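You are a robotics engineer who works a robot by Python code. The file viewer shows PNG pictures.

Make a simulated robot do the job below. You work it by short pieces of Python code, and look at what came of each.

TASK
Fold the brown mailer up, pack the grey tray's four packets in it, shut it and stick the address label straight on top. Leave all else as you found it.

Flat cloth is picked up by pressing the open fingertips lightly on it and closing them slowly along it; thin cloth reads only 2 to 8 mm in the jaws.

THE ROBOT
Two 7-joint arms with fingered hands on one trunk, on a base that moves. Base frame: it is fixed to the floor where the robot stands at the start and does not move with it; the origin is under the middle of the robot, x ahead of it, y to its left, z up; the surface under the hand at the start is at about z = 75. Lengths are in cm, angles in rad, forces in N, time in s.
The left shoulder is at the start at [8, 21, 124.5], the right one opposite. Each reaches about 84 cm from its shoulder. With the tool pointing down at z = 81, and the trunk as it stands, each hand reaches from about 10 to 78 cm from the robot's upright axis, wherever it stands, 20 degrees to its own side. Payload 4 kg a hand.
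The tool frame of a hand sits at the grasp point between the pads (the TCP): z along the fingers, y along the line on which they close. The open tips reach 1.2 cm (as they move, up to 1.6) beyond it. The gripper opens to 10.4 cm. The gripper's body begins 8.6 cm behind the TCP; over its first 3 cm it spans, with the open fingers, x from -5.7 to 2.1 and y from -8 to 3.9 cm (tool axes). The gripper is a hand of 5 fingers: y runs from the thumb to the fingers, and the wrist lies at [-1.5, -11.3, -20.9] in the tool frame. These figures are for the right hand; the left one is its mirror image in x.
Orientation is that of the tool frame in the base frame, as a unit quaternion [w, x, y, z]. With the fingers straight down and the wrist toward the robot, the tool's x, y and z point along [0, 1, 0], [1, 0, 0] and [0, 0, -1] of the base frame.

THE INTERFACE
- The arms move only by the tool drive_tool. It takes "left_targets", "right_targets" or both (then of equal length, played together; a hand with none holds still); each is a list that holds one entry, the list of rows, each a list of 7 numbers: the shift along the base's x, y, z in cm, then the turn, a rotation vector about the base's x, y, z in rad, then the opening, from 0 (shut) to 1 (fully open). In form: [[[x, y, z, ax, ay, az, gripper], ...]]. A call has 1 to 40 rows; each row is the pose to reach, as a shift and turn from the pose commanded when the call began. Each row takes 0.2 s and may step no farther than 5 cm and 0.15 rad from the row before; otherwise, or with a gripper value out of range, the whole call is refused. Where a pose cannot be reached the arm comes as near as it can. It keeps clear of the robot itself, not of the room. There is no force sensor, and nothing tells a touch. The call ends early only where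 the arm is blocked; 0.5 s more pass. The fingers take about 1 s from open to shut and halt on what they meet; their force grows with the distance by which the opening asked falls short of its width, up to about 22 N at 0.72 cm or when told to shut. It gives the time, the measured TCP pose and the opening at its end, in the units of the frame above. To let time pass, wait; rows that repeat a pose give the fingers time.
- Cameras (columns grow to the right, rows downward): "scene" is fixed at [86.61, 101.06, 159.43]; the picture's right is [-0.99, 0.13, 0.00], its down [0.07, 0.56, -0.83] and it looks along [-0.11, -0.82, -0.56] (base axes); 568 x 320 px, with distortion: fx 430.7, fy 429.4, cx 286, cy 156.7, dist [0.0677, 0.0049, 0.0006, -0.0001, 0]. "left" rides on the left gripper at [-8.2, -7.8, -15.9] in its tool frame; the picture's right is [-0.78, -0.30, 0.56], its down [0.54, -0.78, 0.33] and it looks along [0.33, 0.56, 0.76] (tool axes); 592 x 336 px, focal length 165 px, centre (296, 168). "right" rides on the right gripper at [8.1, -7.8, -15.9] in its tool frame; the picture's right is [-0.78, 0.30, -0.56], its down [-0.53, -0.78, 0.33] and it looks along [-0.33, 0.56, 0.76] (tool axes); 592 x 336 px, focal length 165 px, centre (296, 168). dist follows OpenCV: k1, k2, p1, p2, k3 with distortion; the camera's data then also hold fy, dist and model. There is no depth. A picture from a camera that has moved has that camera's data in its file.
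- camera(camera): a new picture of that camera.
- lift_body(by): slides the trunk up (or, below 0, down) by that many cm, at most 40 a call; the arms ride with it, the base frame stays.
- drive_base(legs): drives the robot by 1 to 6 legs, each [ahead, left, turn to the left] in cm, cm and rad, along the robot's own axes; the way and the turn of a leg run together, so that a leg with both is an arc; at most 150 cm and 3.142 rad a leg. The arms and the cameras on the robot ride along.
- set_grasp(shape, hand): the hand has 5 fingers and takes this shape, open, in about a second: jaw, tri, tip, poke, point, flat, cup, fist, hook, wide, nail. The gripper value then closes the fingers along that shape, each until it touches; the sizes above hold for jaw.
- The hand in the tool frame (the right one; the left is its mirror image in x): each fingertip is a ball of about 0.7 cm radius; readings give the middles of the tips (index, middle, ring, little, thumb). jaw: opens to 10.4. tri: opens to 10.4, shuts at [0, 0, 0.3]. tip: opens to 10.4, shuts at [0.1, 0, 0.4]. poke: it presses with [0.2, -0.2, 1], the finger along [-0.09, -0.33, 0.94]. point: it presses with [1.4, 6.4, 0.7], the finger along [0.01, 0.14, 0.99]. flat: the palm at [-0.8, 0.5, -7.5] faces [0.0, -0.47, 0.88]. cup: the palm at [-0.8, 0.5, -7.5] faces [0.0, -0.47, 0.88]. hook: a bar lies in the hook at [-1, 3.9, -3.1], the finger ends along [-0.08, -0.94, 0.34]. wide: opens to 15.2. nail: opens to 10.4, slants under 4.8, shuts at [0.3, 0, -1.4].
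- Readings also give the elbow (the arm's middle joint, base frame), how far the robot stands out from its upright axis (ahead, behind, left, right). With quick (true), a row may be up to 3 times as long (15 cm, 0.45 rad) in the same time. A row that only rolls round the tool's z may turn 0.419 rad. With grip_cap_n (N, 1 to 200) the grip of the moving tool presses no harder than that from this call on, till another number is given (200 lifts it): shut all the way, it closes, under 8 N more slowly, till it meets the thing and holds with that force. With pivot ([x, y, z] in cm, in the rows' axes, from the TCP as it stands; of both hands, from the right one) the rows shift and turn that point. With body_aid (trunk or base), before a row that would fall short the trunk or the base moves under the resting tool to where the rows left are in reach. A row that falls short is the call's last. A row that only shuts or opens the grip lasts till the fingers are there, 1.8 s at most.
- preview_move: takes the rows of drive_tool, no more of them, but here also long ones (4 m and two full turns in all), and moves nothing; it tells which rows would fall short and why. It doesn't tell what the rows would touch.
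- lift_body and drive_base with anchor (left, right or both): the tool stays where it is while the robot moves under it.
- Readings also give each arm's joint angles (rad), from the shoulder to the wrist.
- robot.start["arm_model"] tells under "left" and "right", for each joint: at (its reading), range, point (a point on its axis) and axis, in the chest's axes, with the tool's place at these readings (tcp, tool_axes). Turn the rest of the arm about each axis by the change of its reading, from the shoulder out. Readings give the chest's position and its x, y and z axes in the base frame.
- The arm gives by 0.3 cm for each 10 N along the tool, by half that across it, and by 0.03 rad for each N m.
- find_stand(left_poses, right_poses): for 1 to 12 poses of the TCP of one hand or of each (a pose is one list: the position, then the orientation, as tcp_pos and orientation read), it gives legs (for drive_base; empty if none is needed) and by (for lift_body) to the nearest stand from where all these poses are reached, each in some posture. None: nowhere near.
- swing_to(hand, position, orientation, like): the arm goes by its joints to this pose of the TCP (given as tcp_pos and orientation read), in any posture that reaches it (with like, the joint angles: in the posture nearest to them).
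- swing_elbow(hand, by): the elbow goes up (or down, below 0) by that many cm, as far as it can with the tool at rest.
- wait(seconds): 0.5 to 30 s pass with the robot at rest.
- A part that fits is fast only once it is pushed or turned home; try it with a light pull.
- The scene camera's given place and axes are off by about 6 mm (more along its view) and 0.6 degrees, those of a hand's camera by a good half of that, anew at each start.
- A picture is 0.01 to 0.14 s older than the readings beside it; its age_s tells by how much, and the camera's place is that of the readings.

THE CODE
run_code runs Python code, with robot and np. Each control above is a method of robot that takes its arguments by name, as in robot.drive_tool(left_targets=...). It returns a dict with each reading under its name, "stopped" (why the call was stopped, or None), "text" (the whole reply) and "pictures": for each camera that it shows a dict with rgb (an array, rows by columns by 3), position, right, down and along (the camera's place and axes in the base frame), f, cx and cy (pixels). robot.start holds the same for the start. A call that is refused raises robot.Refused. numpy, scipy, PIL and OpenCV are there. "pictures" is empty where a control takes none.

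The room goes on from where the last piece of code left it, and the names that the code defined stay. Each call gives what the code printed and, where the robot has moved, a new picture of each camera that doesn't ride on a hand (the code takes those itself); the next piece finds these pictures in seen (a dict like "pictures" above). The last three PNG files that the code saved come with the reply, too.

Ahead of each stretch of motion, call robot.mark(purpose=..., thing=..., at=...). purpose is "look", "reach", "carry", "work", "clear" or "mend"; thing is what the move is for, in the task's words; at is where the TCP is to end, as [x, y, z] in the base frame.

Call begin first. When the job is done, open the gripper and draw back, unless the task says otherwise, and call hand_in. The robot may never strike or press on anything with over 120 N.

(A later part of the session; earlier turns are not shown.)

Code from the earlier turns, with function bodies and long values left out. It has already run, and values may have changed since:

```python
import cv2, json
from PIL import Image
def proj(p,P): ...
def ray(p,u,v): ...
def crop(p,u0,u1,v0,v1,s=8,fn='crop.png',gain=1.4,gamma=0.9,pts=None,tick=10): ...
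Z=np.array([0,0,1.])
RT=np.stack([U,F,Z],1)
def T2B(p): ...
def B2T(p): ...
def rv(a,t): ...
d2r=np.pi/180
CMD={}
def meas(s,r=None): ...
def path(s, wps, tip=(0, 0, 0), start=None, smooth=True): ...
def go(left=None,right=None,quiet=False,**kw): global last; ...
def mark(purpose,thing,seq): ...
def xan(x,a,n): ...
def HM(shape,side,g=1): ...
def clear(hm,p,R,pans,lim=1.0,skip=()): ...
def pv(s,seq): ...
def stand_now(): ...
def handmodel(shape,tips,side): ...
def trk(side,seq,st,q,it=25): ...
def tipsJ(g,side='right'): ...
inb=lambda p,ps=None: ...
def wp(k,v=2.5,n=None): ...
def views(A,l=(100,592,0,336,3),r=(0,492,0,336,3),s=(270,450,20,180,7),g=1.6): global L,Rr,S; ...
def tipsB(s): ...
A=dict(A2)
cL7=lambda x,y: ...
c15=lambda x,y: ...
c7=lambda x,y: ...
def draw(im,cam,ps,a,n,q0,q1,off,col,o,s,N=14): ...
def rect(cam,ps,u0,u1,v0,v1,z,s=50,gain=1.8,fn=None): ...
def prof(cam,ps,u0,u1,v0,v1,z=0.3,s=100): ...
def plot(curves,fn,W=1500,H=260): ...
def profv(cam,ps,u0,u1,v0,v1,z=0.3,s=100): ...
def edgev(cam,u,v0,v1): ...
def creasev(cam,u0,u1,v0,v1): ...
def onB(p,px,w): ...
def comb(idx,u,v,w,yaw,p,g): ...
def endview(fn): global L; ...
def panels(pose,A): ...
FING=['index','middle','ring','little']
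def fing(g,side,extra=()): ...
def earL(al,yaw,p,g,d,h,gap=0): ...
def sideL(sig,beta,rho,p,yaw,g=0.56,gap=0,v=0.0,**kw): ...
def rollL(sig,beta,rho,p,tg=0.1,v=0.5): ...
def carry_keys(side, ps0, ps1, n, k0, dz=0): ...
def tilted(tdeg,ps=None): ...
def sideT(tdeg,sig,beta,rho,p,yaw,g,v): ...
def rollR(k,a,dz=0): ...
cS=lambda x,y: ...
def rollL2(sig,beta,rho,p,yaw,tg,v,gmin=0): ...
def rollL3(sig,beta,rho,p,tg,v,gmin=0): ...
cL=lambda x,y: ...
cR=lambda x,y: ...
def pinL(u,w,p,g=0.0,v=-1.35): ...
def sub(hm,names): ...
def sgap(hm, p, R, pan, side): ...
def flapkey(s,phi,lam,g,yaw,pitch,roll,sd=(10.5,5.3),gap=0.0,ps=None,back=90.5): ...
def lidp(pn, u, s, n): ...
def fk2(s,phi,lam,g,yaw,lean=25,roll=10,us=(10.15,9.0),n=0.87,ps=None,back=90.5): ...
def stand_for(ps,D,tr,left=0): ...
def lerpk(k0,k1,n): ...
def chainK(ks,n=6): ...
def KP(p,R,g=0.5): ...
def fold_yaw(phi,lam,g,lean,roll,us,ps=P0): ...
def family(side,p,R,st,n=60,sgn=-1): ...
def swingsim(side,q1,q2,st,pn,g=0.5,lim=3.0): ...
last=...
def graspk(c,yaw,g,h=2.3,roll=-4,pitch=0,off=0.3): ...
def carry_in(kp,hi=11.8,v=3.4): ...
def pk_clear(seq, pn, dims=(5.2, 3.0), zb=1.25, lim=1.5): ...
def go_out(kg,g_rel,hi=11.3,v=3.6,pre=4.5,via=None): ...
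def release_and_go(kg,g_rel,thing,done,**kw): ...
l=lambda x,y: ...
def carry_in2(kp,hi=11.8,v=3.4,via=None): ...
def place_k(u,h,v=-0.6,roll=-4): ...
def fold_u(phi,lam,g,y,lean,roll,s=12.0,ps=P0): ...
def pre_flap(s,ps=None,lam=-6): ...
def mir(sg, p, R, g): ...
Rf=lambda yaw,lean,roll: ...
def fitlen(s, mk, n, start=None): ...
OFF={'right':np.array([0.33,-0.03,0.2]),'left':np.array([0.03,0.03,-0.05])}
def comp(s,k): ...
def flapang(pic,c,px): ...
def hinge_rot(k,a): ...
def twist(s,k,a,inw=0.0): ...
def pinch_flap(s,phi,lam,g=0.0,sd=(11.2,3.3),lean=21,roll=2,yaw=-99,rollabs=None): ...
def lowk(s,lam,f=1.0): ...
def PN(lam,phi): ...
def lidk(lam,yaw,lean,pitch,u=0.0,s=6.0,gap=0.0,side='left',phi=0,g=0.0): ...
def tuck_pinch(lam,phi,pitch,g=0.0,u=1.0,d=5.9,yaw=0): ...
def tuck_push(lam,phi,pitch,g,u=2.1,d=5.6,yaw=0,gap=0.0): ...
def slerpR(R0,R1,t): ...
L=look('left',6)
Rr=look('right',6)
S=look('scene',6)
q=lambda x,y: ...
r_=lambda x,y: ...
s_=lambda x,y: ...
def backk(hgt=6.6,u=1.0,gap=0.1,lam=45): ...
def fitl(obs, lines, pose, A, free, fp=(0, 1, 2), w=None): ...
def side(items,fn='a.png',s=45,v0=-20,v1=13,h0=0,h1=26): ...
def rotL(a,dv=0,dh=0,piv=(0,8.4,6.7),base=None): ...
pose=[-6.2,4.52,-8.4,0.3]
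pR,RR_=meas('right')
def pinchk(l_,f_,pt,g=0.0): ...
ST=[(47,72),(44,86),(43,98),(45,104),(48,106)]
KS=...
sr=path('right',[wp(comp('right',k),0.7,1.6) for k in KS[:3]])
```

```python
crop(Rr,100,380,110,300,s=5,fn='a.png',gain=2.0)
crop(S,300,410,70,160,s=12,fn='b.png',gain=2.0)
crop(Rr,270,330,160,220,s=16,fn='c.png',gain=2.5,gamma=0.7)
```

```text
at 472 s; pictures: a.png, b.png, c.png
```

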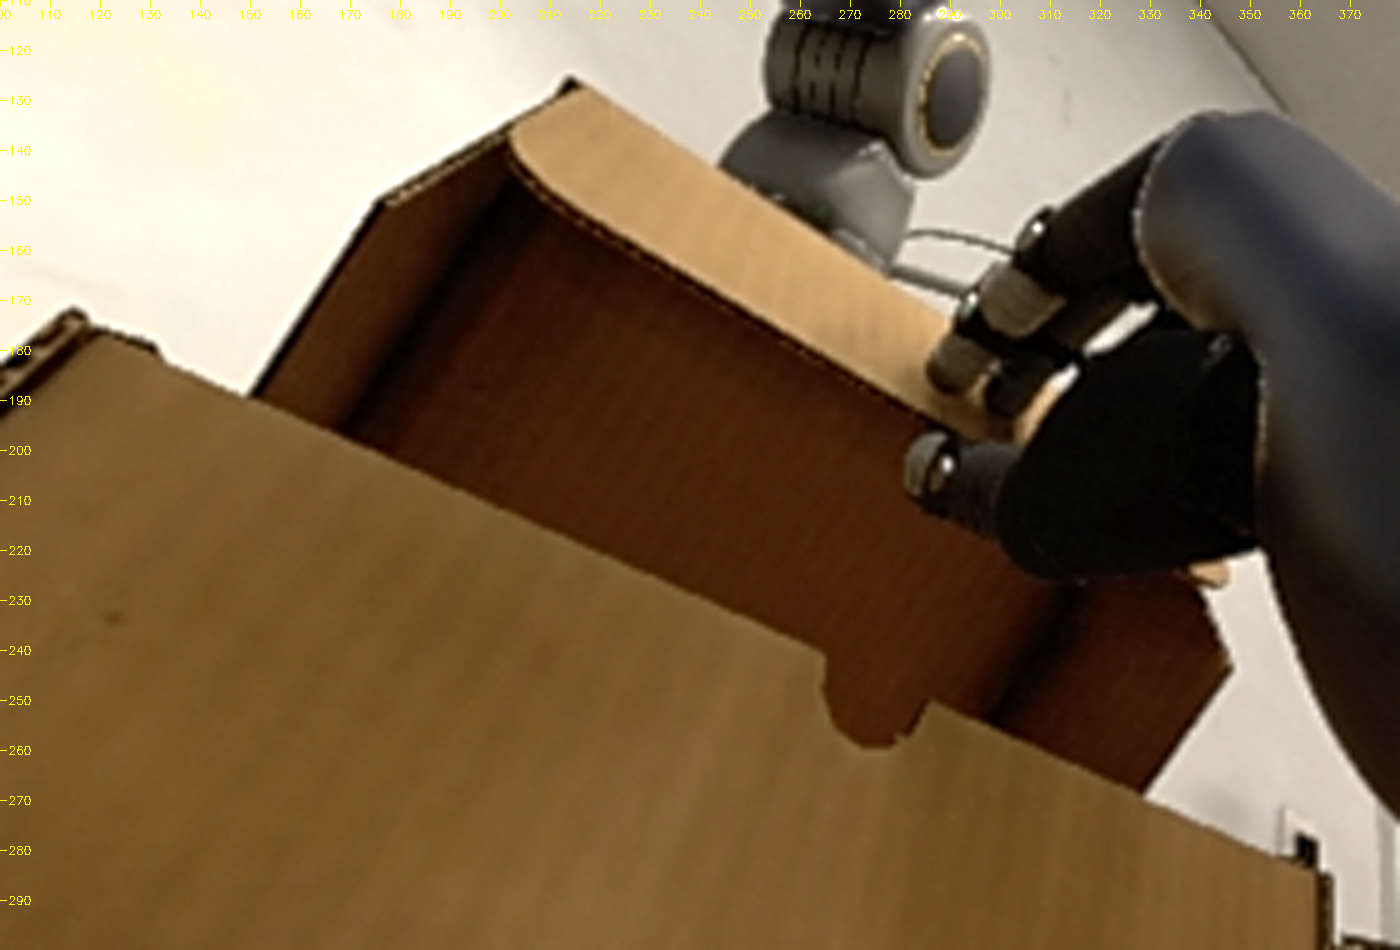

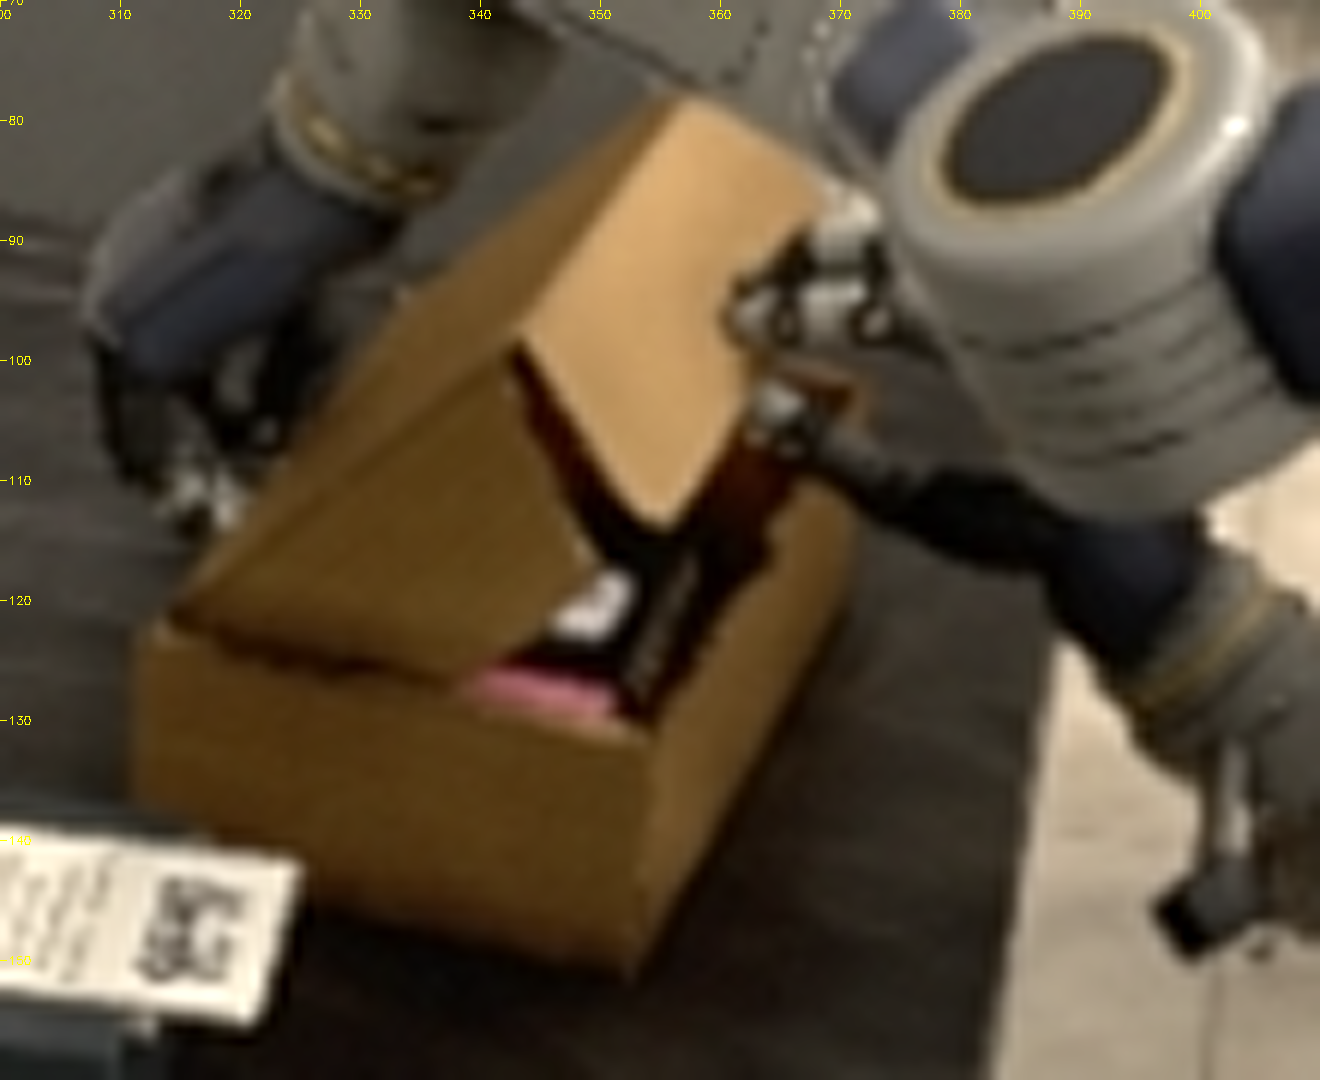

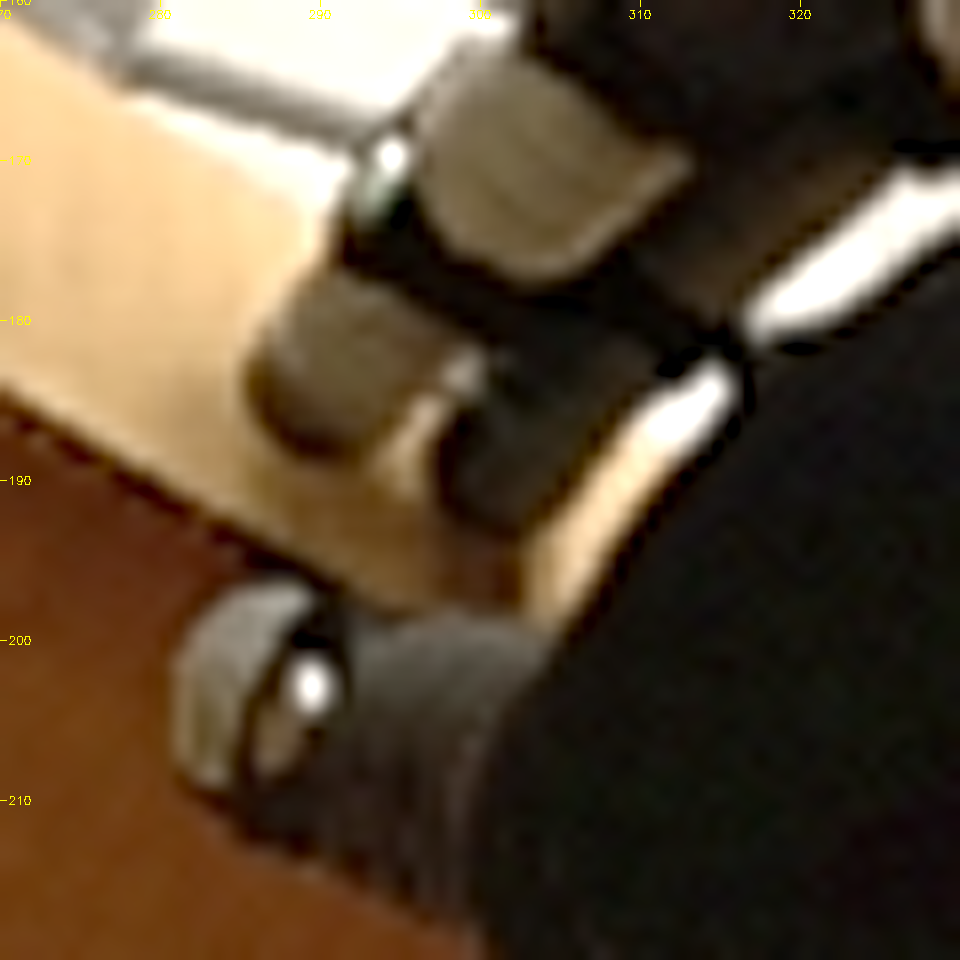

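```python
obs=[(Rr,'lid',(-11.05,30.15),(214.5,126.5)),(Rr,'sL',(-19.8,-7.75),(115,172.5)),(Rr,'sR',(19.8,-7.75),(365.5,285)),(Rr,'dL',(-18,27.1),(176.5,150.5)),(Rr,'dR',(18,27.1),(346,243.5)),
 (S,'lid',(-11.05,30.15),(343,98.4)),(S,'base',(-12.2,-7.7),(352.3,150.9)),(S,'sL',(-19.8,7.75),(311.5,122.7))]
lines=[(Rr,'tuck',(-9,37.55),(9,37.55),(230,162)),(Rr,'tuck',(-9,37.55),(9,37.55),(275,188)),(S,'tuck',(-10.8,30.15),(-10.6,36.3),(351.5,111.5)),(S,'tuck',(-9,37.55),(9,37.55),(360,108)),(Rr,'tuck',(-9,30.15),(9,30.15),(260,154))]
p2,a2=fitl(obs,lines,pose,A,['lid','tuck'],fp=(0,1,2,3))
def ontuck(ps,a):
    Rp,t,_=panels(ps,a)['tuck'];p,R=meas('right')
    for n,x in zip(FING+['thumb'],last['right_fingertips']):
        q=Rp.T@(p+R@np.array(x)-t);print(n,'u %.2f d %.2f out %.2f'%(q[0],q[1]-30.15,-q[2]))
ontuck(p2,a2)
```

```text
pose [-6.12  4.26 -8.85  0.43] {'lid': np.float64(41.1), 'tuck': np.float64(100.9)} res [-1.7 -1.1 -0.1 -0.1  0.5 -0.2  0.6  0.9  0.  -0.4  0.1 -1.   0.7 -0.7
  0.7 -0.7 -0.  -0.2  1.1  0.3 -1.4]
index u 0.50 d 5.45 out 0.52
middle u 2.14 d 5.31 out 0.69
ring u 3.77 d 6.01 out 0.68
little u 5.17 d 6.89 out 1.48
thumb u 0.96 d 7.45 out -0.99
at 472 s; pictures: none, as the robot has not moved
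```

```python
pose=[-6.12,4.3,-8.85,0.4];Rb=rv(Z,pose[2]*d2r)
pR,RR_=meas('right');OFF['right']=pR-CMD['right'][0]
def pushk(l_,f_,pt,g,d,dy=0.25):
    k=tuck_push(l_,f_,pt,g,u=2.05,d=d,gap=-0.2);k[0]=k[0]-k[1][:,1]*dy;return k
ST=[(43.5,104),(50,107),(57,109),(62,109.5),(68,106)]
KS=[pushk(43.5,104,81,0.2,5.35),pushk(50,107,67,0.25,5.15),pushk(57,109,59,0.25,5.0),pushk(62,109.5,58,0.25,4.9),pushk(68,106,58,0.25,4.7)]
print(inb(pR).round(2))
for st,k in zip(ST,KS):
    hm=HM('jaw','right',k[2]);print(st,inb(k[0]).round(2),'mid tip',inb(k[0]+k[1]@tipsJ(k[2])[1]).round(2),'thumb',inb(k[0]+k[1]@tipsJ(k[2])[4]).round(2),'thumb gap',np.round(sgap(sub(hm,['thumb']),k[0],k[1],PN(*st)['tuck'],1)[0],2),clear(hm,k[0],k[1],PN(*st),1.5,skip=('tuck',)),'tip',inb(PN(*st)['tuck'][0]@[0,37.55,0]+PN(*st)['tuck'][1]).round(2))
sr=path('right',[wp(comp('right',KS[0]),0.6,3),wp(comp('right',KS[1]),0.6,3)])
gs=[0.12,0.16,0.2,0.25,0.25,0.25,0.25]
for k,g_ in zip(sr,gs):k[2]=g_
print(len(sr),pv('right',sr),[inb(k[0]+OFF['right']+k[1]@tipsJ(k[2])[1]).round(1) for k in sr])
```

```text
[ 0.96 -6.48 13.7 ]
(43.5, 104) [ 0.95 -6.77 12.95] mid tip [ 2.05 -6.11 14.6 ] thumb [ 0.95 -6.78 11.09] thumb gap 0.86 [] tip [ 0.   -6.64 12.79]
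(50, 107) [ 0.95 -7.65 11.39] mid tip [ 2.05 -6.5  13.08] thumb [ 0.95 -8.22  9.35] thumb gap 1.38 ['front-thumb 0.6'] tip [-0.   -6.71 10.99]
(57, 109) [ 0.95 -8.21  9.93] mid tip [ 2.05 -6.84 11.44] thumb [ 0.95 -9.06  7.99] thumb gap -12.57 ['front-thumb 1.0'] tip [-0.   -6.69  9.17]
(62, 109.5) [ 0.95 -8.42  8.79] mid tip [ 2.05 -7.02 10.27] thumb [ 0.95 -9.3   6.86] thumb gap -12.73 ['front-thumb 1.2'] tip [-0.   -6.65  7.92]
(68, 106) [ 0.95 -8.85  7.53] mid tip [ 2.05 -7.45  9.01] thumb [ 0.95 -9.73  5.6 ] thumb gap -12.75 ['front-middle -0.1'] tip [-0.   -6.98  6.47]
6 every row is in reach [array([ 2.1, -6.1, 14.8]), array([ 2.1, -6.1, 14.8]), array([ 2.1, -6.1, 14.6]), array([ 2. , -6.1, 14.4]), array([ 2. , -6.3, 13.8]), array([ 2. , -6.5, 13.1])]
at 472 s; pictures: scene
```

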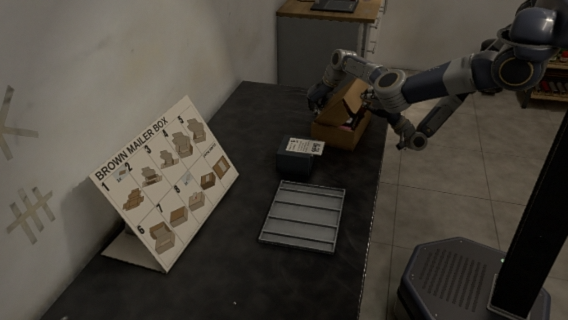

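```python
mark('work','tuck flap of the mailer',sr)
go(None,sr)
A['lid']=50;A['tuck']=107
views(A,r=(60,420,80,336,4),s=(300,410,70,160,12))
print(tipsB('right'));print(tipsB('left'))
```

```text
stopped: None t 473.4
left [-3.88 12.29  6.94] y [-0.04  0.98 -0.21] z [ 0.21 -0.19 -0.96] w 0.0 q [-0.04  1.14 -1.17  0.65  0.7  -1.07  1.13] elb [-34. -13.  31.]
right [-6.53 -3.24 11.39] y [0.07 0.38 0.92] z [ 0.14  0.91 -0.39] w 2.7 q [ 0.76  0.52 -2.1   1.4  -1.52 -1.25  2.12] elb [ 15. -43.  19.]
left err [-0.25  0.29  0.06] 0.007 tips [[-0.48, 0.03, 0.3], [1.12, 0.92, 0.46], [2.7, 0.32, -0.03], [4.22, 0.47, -1.24], [0.32, 0.53, -0.03]]
right err [0.16 0.12 0.34] 0.008 tips [[0.56, 1.78, 0.47], [-1.13, 2.03, 0.41], [-2.72, 1.99, 0.11], [-4.3, 2.27, -1.14], [-0.03, -2.18, 0.28]]
[[ 0.21 -6.39 12.85]
 [ 1.9  -6.35 13.1 ]
 [ 3.49 -6.65 13.16]
 [ 5.08 -7.69 13.89]
 [ 0.77 -8.1   9.27]]
[[ 1.51  8.34  6.74]
 [-0.15  8.79  6.09]
 [-1.65  7.92  6.37]
 [-3.42  7.9   7.19]
 [ 0.57  8.68  6.8 ]]
at 473 s; pictures: scene, a.png, b.png, c.png
```

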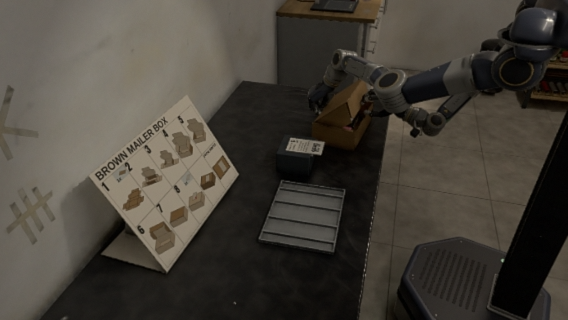

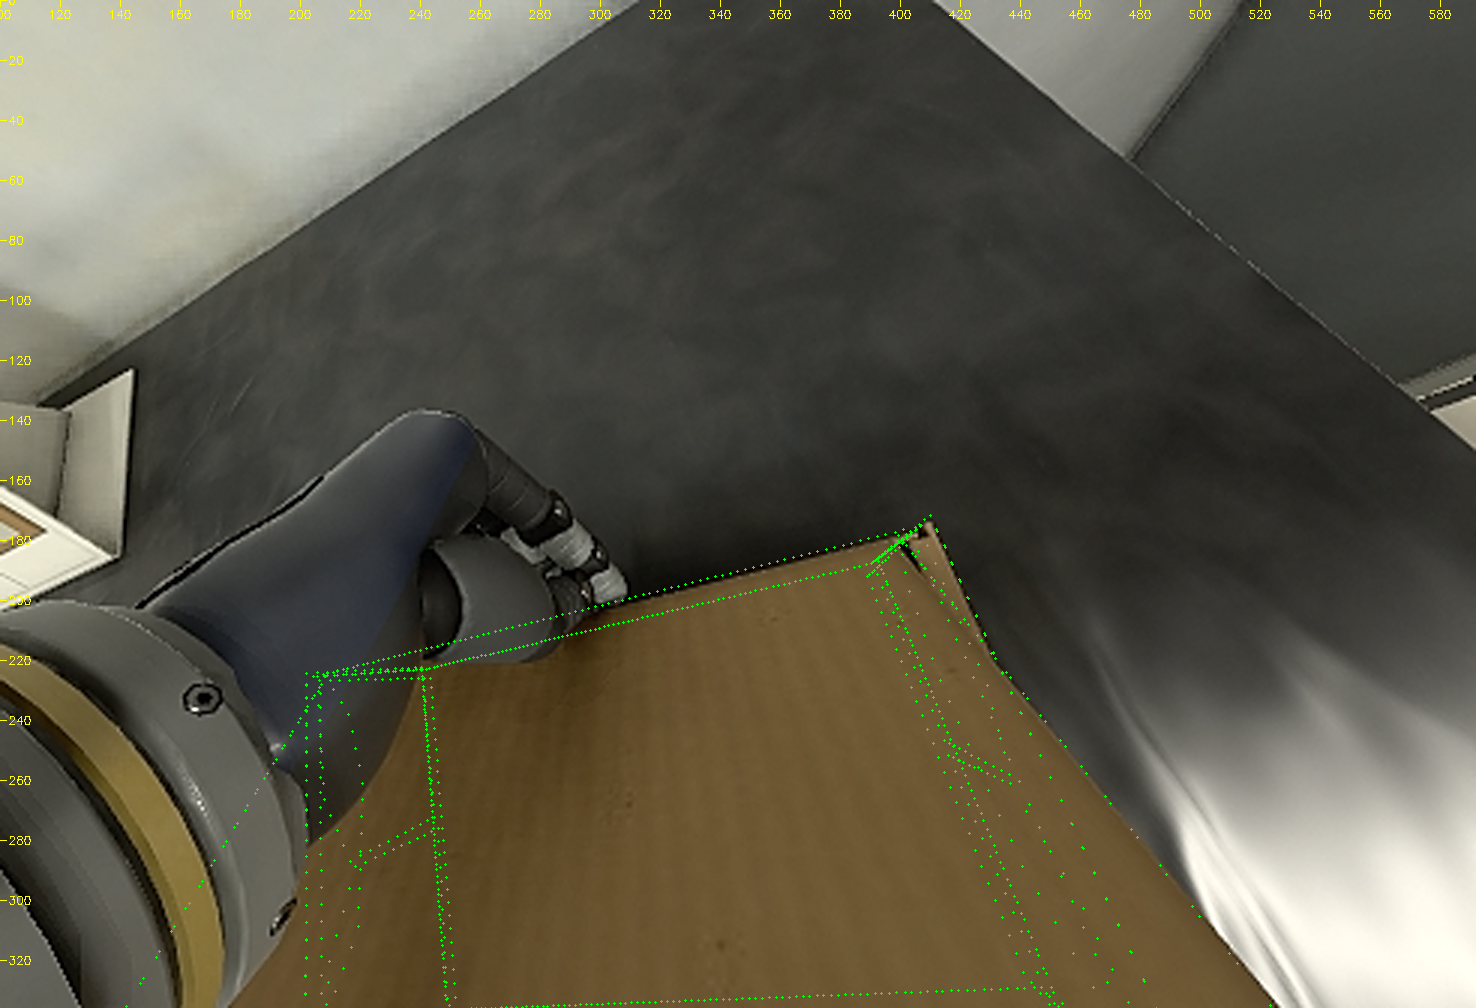

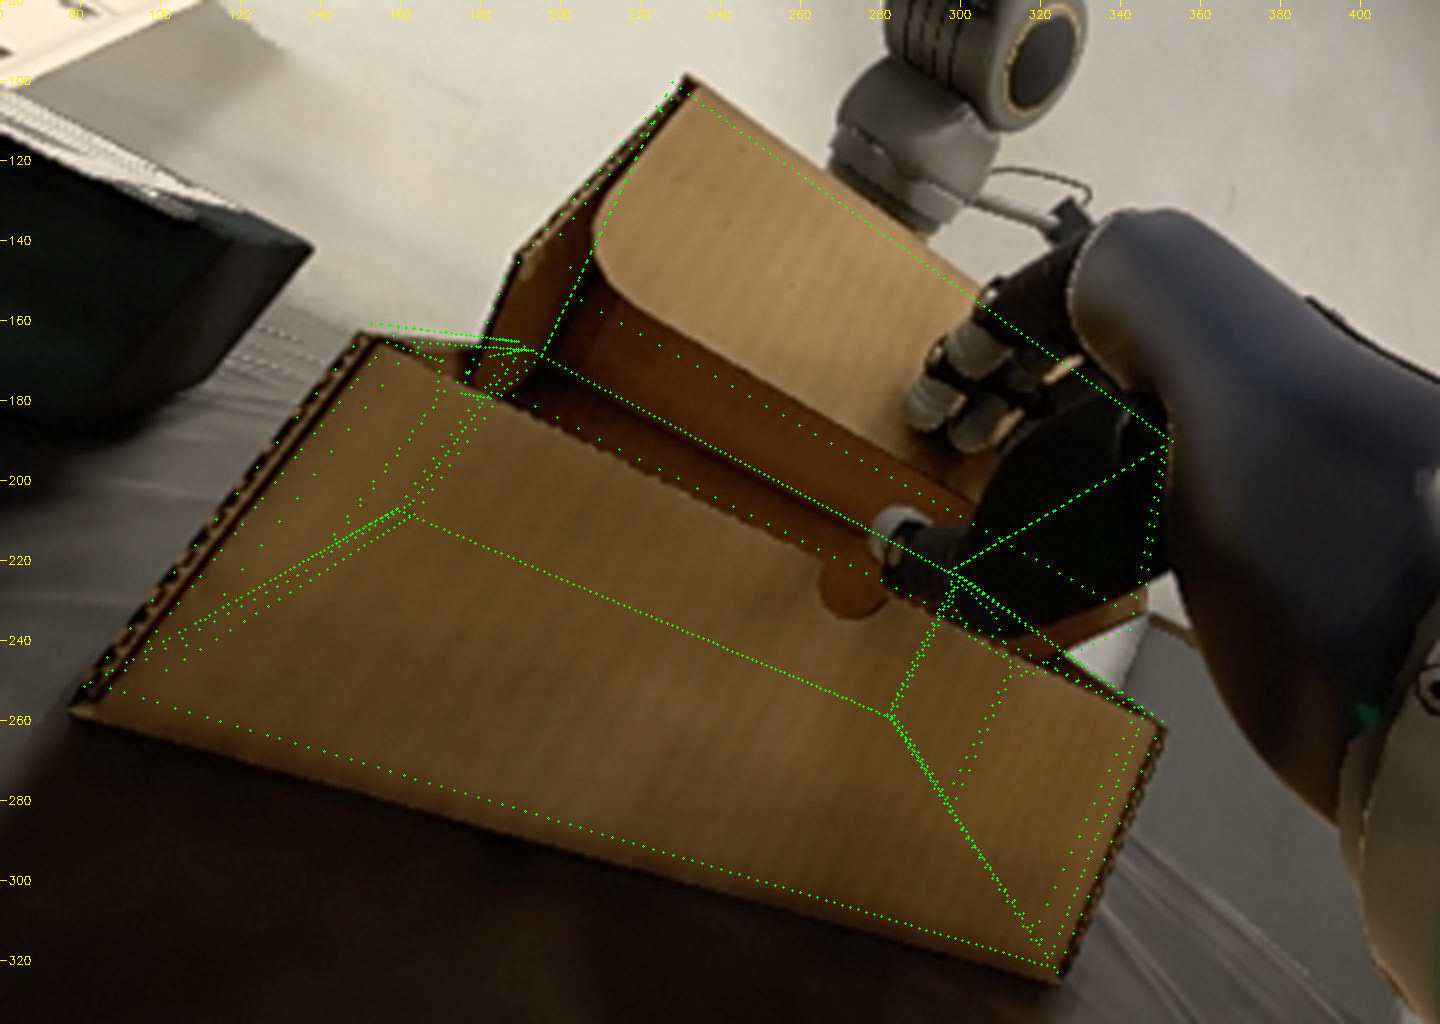

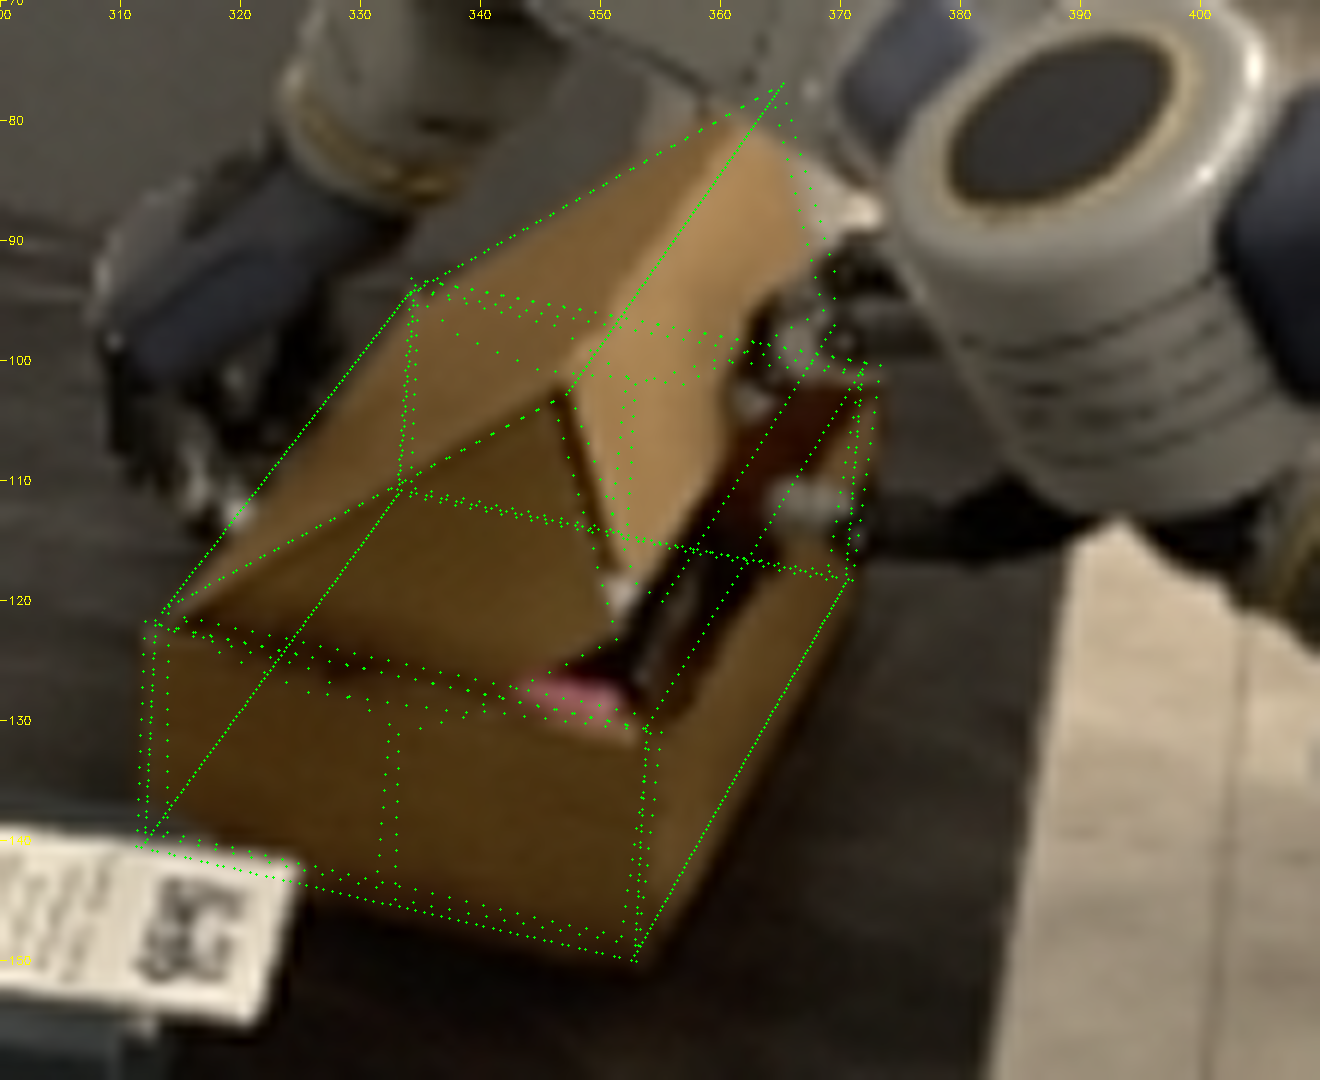

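```python
crop(Rr,60,380,85,335,s=4,fn='a.png',gain=2.0)
crop(S,300,410,70,160,s=12,fn='b.png',gain=2.0)
obs=[(Rr,'lid',(-11.05,30.15),(232,99.5)),(Rr,'sL',(-19.8,-7.75),(150.5,163.5)),(Rr,'sR',(19.8,-7.75),(351,262.5)),(Rr,'dL',(-18,27.1),(189.5,144)),(Rr,'base',(-12.2,-7.7),(78,258)),(Rr,'base',(12.2,-7.7),(324.5,325.5)),
 (S,'lid',(-11.05,30.15),(346.6,102.4)),(S,'base',(-12.2,-7.7),(353.8,151.2))]
lines=[(Rr,'tuck',(-9,37.55),(9,37.55),(230,162)),(Rr,'tuck',(-9,37.55),(9,37.55),(275,188)),(Rr,'tuck',(-9,30.15),(9,30.15),(280,133))]
```

```text
at 473 s; pictures: a.png, b.png
```

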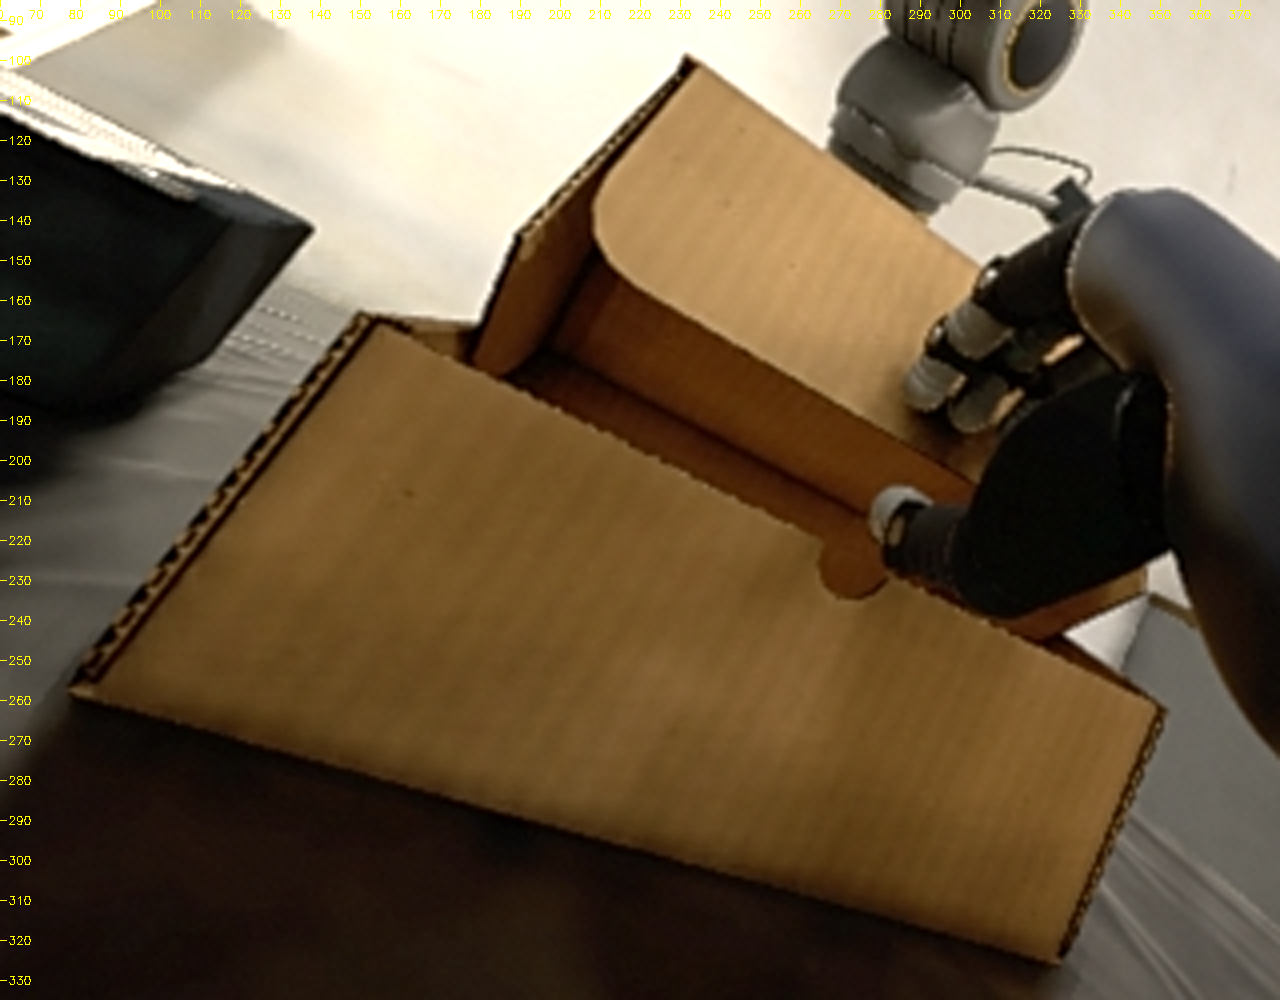

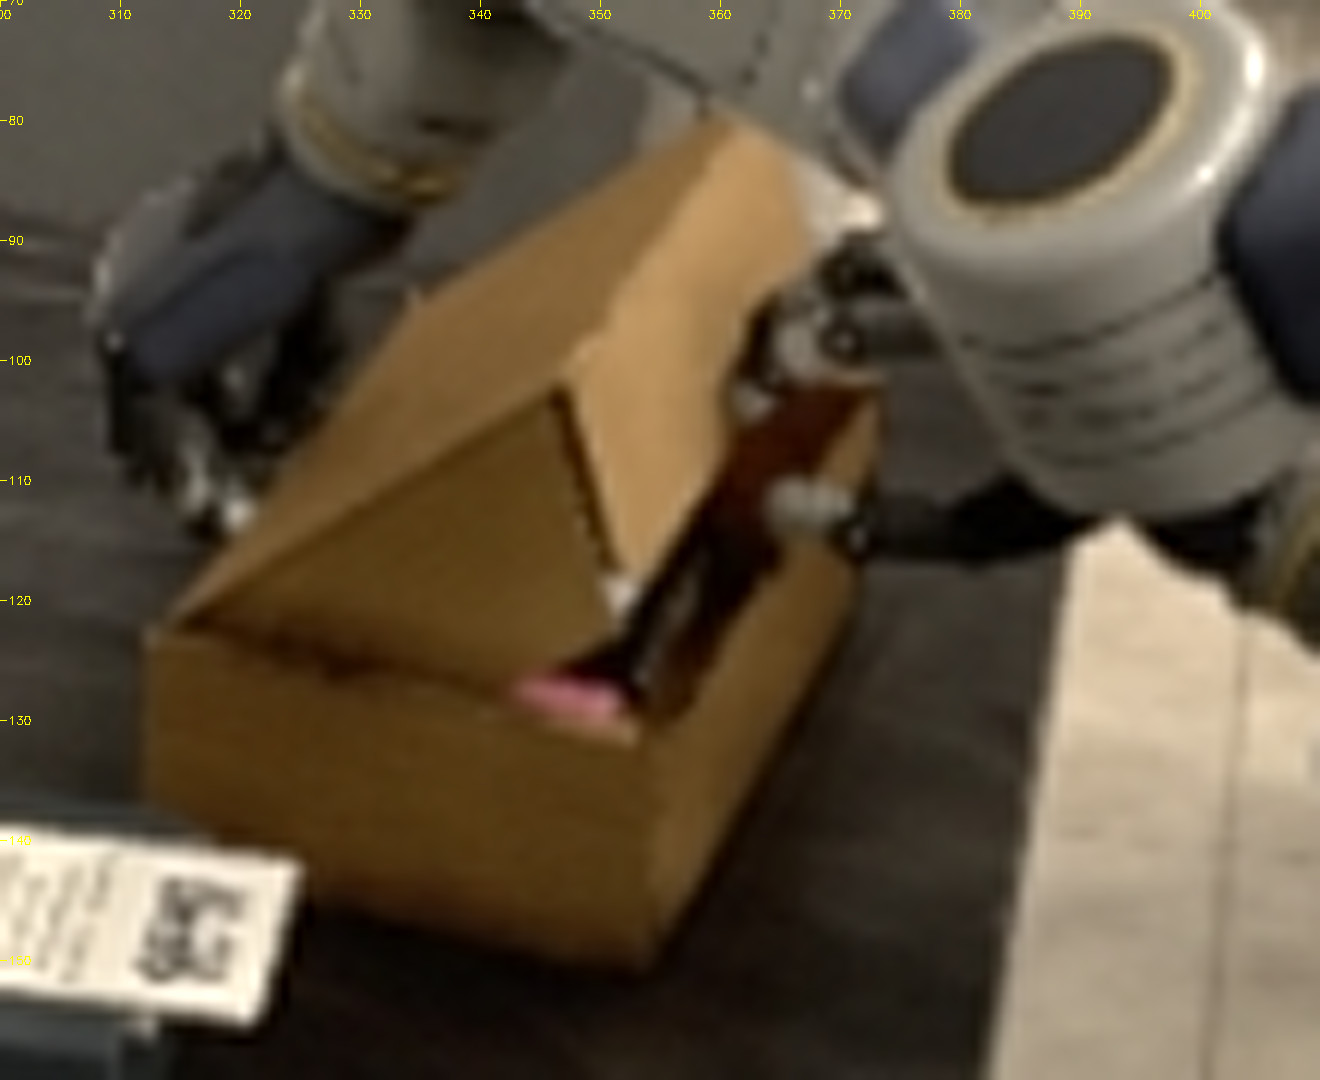

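```python
lines=[(Rr,'tuck',(-9,37.55),(9,37.55),(240,169.5)),(Rr,'tuck',(-9,37.55),(9,37.55),(290,198)),(Rr,'tuck',(-9,30.15),(9,30.15),(280,133)),(S,'tuck',(-9,37.55),(9,37.55),(357.5,112)),(S,'tuck',(-10.8,30.15),(-10.6,36.3),(351,115))]
p2,a2=fitl(obs,lines,pose,A,['lid','tuck'],fp=(0,1,2,3))
ontuck(p2,a2)
lines+= [(Rr,'front',(-9,-15.33),(9,-15.33),(230,202.5)),(Rr,'front',(-9,-15.33),(9,-15.33),(310,243.5))]
p2,a2=fitl(obs,lines,pose,A,['lid','tuck','front'],fp=(0,1,2,3))
```

```text
pose [-6.1   4.09 -8.12  0.22] {'lid': np.float64(46.3), 'tuck': np.float64(111.6)} res [-0.6 -0.7  0.4  1.1 -0.3  0.5  1.8  0.5 -1.4 -1.6  0.7 -0.5  0.  -1.3
  0.1 -0.5 -0.  -0.6 -1.1 -0.5  0.5]
index u 0.08 d 6.09 out 0.72
middle u 1.77 d 5.86 out 0.80
ring u 3.35 d 5.91 out 1.11
little u 4.92 d 5.63 out 2.37
thumb u 0.62 d 10.05 out 1.00
pose [-6.09  4.09 -8.14  0.22] {'lid': np.float64(46.3), 'tuck': np.float64(111.6), 'front': np.float64(89.1)} res [-0.6 -0.7  0.4  1.1 -0.2  0.5  1.8  0.5 -1.4 -1.6  0.7 -0.5  0.  -1.3
  0.1 -0.5 -0.  -0.6 -1.1 -0.5  0.5 -0.6  0.8]
at 473 s; pictures: none, as the robot has not moved
```

```python
pose=[-6.1,4.09,-8.14,0.1];Rb=rv(Z,pose[2]*d2r);A.update(lid=46.5,tuck=111.5,front=89.5)
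hmL=handmodel('jaw',np.array(last['left_fingertips']),'left');pL,RL=meas('left')
def drawh(pic,hm,p,R,u0,u1,v0,v1,s,fn,names=None,gain=1.8):
    im=crop(pic,u0,u1,v0,v1,s=s,fn=None,gain=gain)
    for sp,l in zip(*hm):
        if names and l not in names: continue
        c=T2B(p+R@sp[:3]);q=proj(pic,c);r=np.linalg.norm(proj(pic,c+np.array(pic['right'])*sp[3])-q)
        cv2.circle(im,(int((q[0]-u0)*s),int((q[1]-v0)*s)),int(r*s),(0,255,0),1)
    Image.fromarray(im).save(fn)
drawh(S,hmL,pL,RL,295,400,35,135,12,'a.png',['wrist','palm','thumb','cam'])
drawh(Rr,hmL,pL,RL,220,380,30,180,8,'b.png',['wrist','cam'],gain=1.2)
crop(S,295,400,35,135,s=12,fn='c.png',gain=2)
print(xan(1.0,-6.5,-6.6))
```

```text
[ 1.         -2.62417407 -8.88390176]
at 473 s; pictures: a.png, b.png, c.png
```

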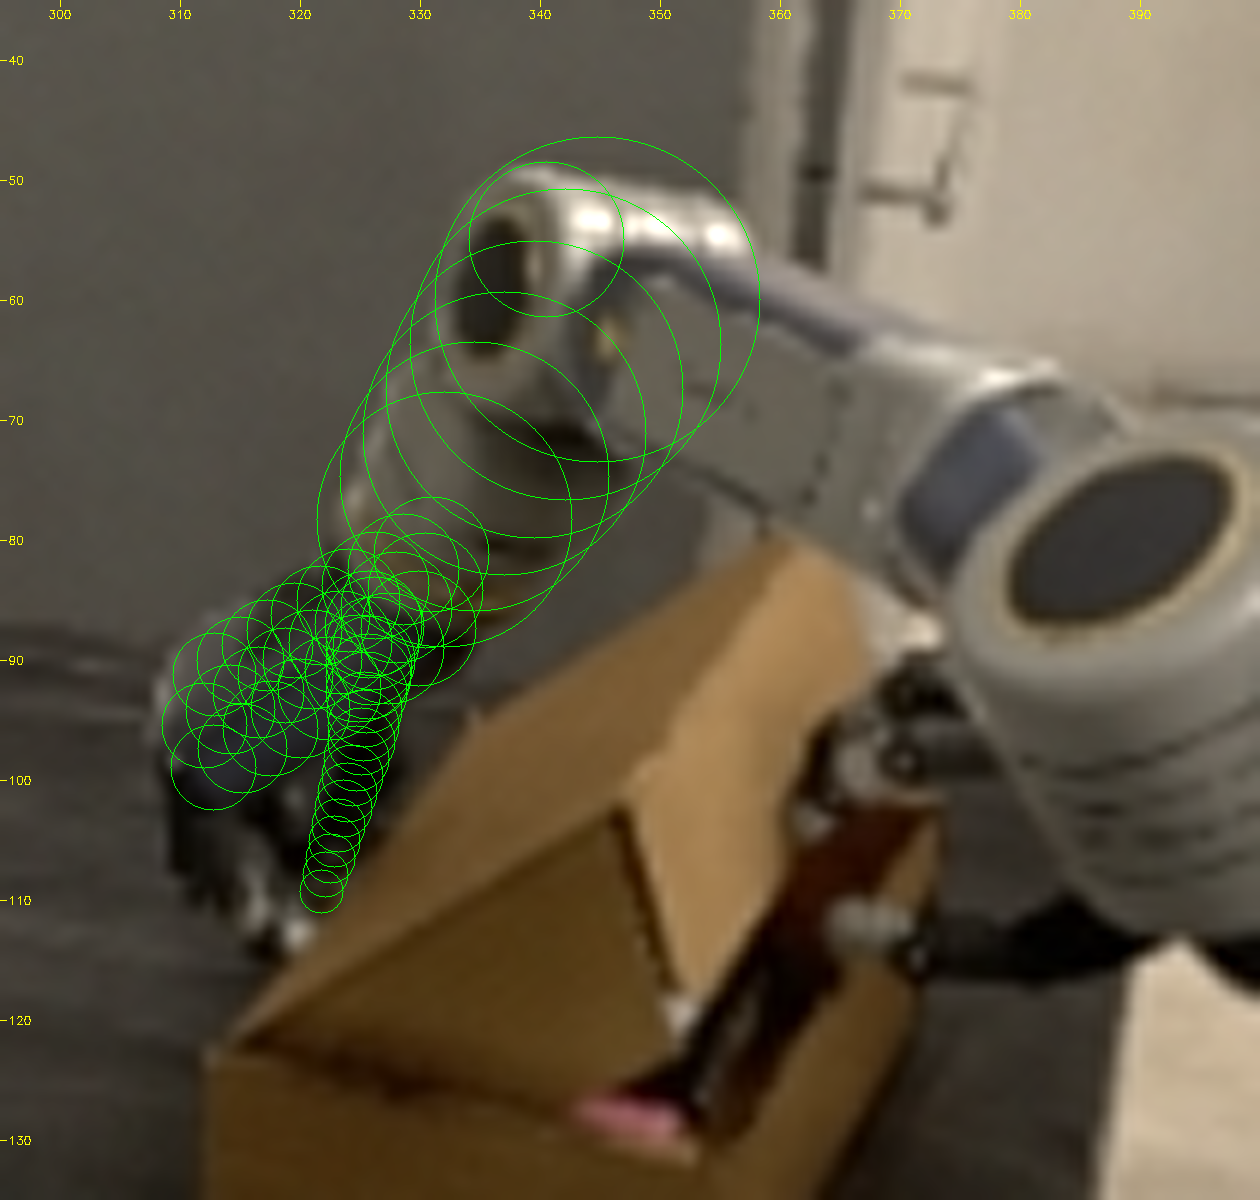

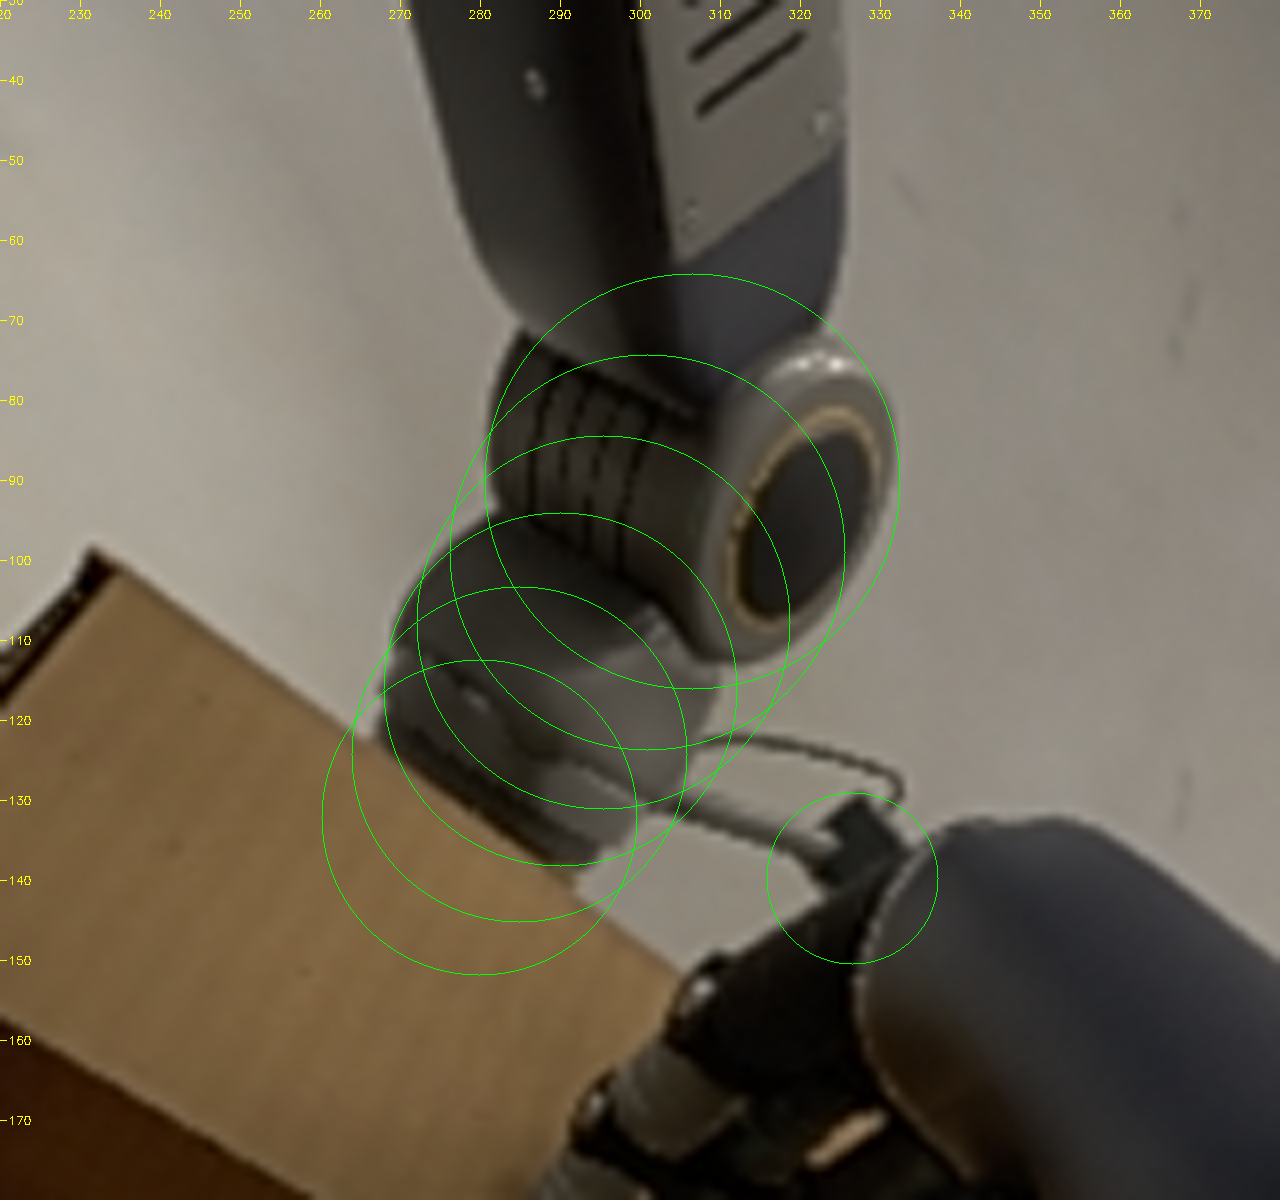

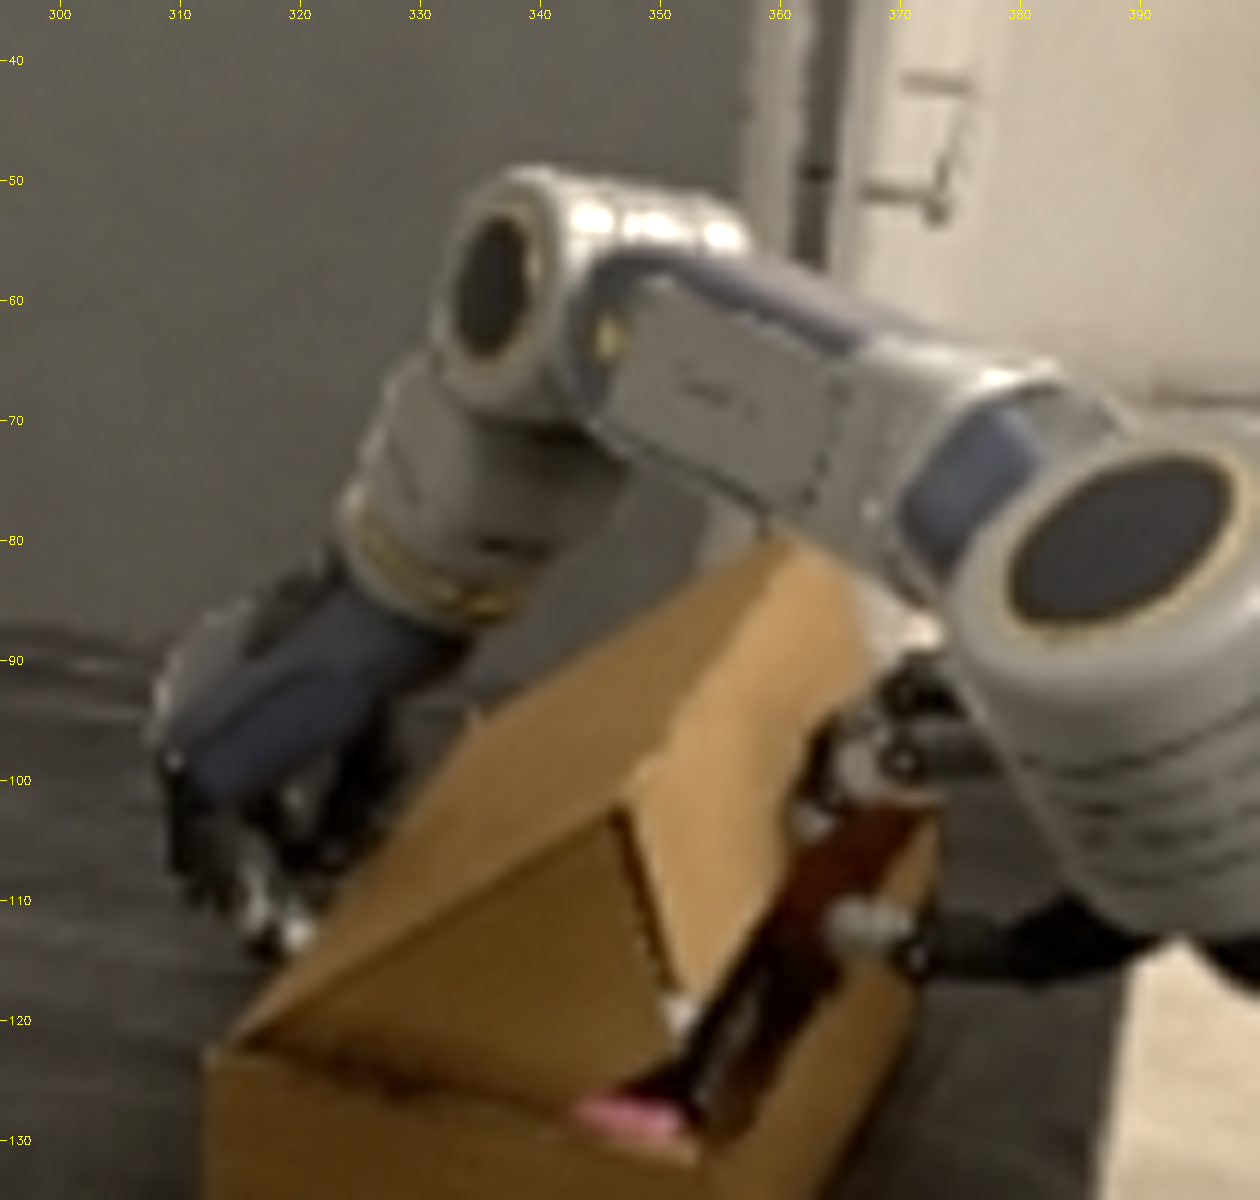

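```python
crop(L,225,325,165,240,s=14,fn='a.png',gain=2.2,gamma=0.7,pts=[T2B(pL+RL@np.array(t)) for t in last['left_fingertips']])
def ontool(pic,p,R,px,x):
    o,d=ray(pic,*px);o=R.T@(B2T(o)-p);d=R.T@(RT.T@d);t=(x-o[0])/d[0];return (o+t*d).round(2)
for px,x in(((295,197),-0.7),((293,204),-0.2),((288,210),-0.3),((283,219),-0.6),((262,221),-1.0),((242,219),-1.3)): print(px,ontool(L,pL,RL,px,x),ontool(L,pL,RL,px,x-0.6))
print(last['left_fingertips'])
```

```text
(295, 197) [-0.7  -0.95 -2.58] [-1.3  -1.54 -3.71]
(293, 204) [-0.2  -1.46 -2.52] [-0.8  -1.98 -3.58]
(288, 210) [-0.3  -2.38 -3.9 ] [-0.9  -2.83 -4.87]
(283, 219) [-0.6  -3.55 -5.47] [-1.2  -3.92 -6.34]
(262, 221) [-1.   -4.17 -8.33] [-1.6 -4.5 -9. ]
(242, 219) [ -1.3   -4.37 -10.15] [ -1.9   -4.7  -10.69]
[[-0.48, 0.03, 0.3], [1.12, 0.92, 0.46], [2.7, 0.32, -0.03], [4.22, 0.47, -1.24], [0.32, 0.53, -0.03]]
at 473 s; pictures: a.png
```

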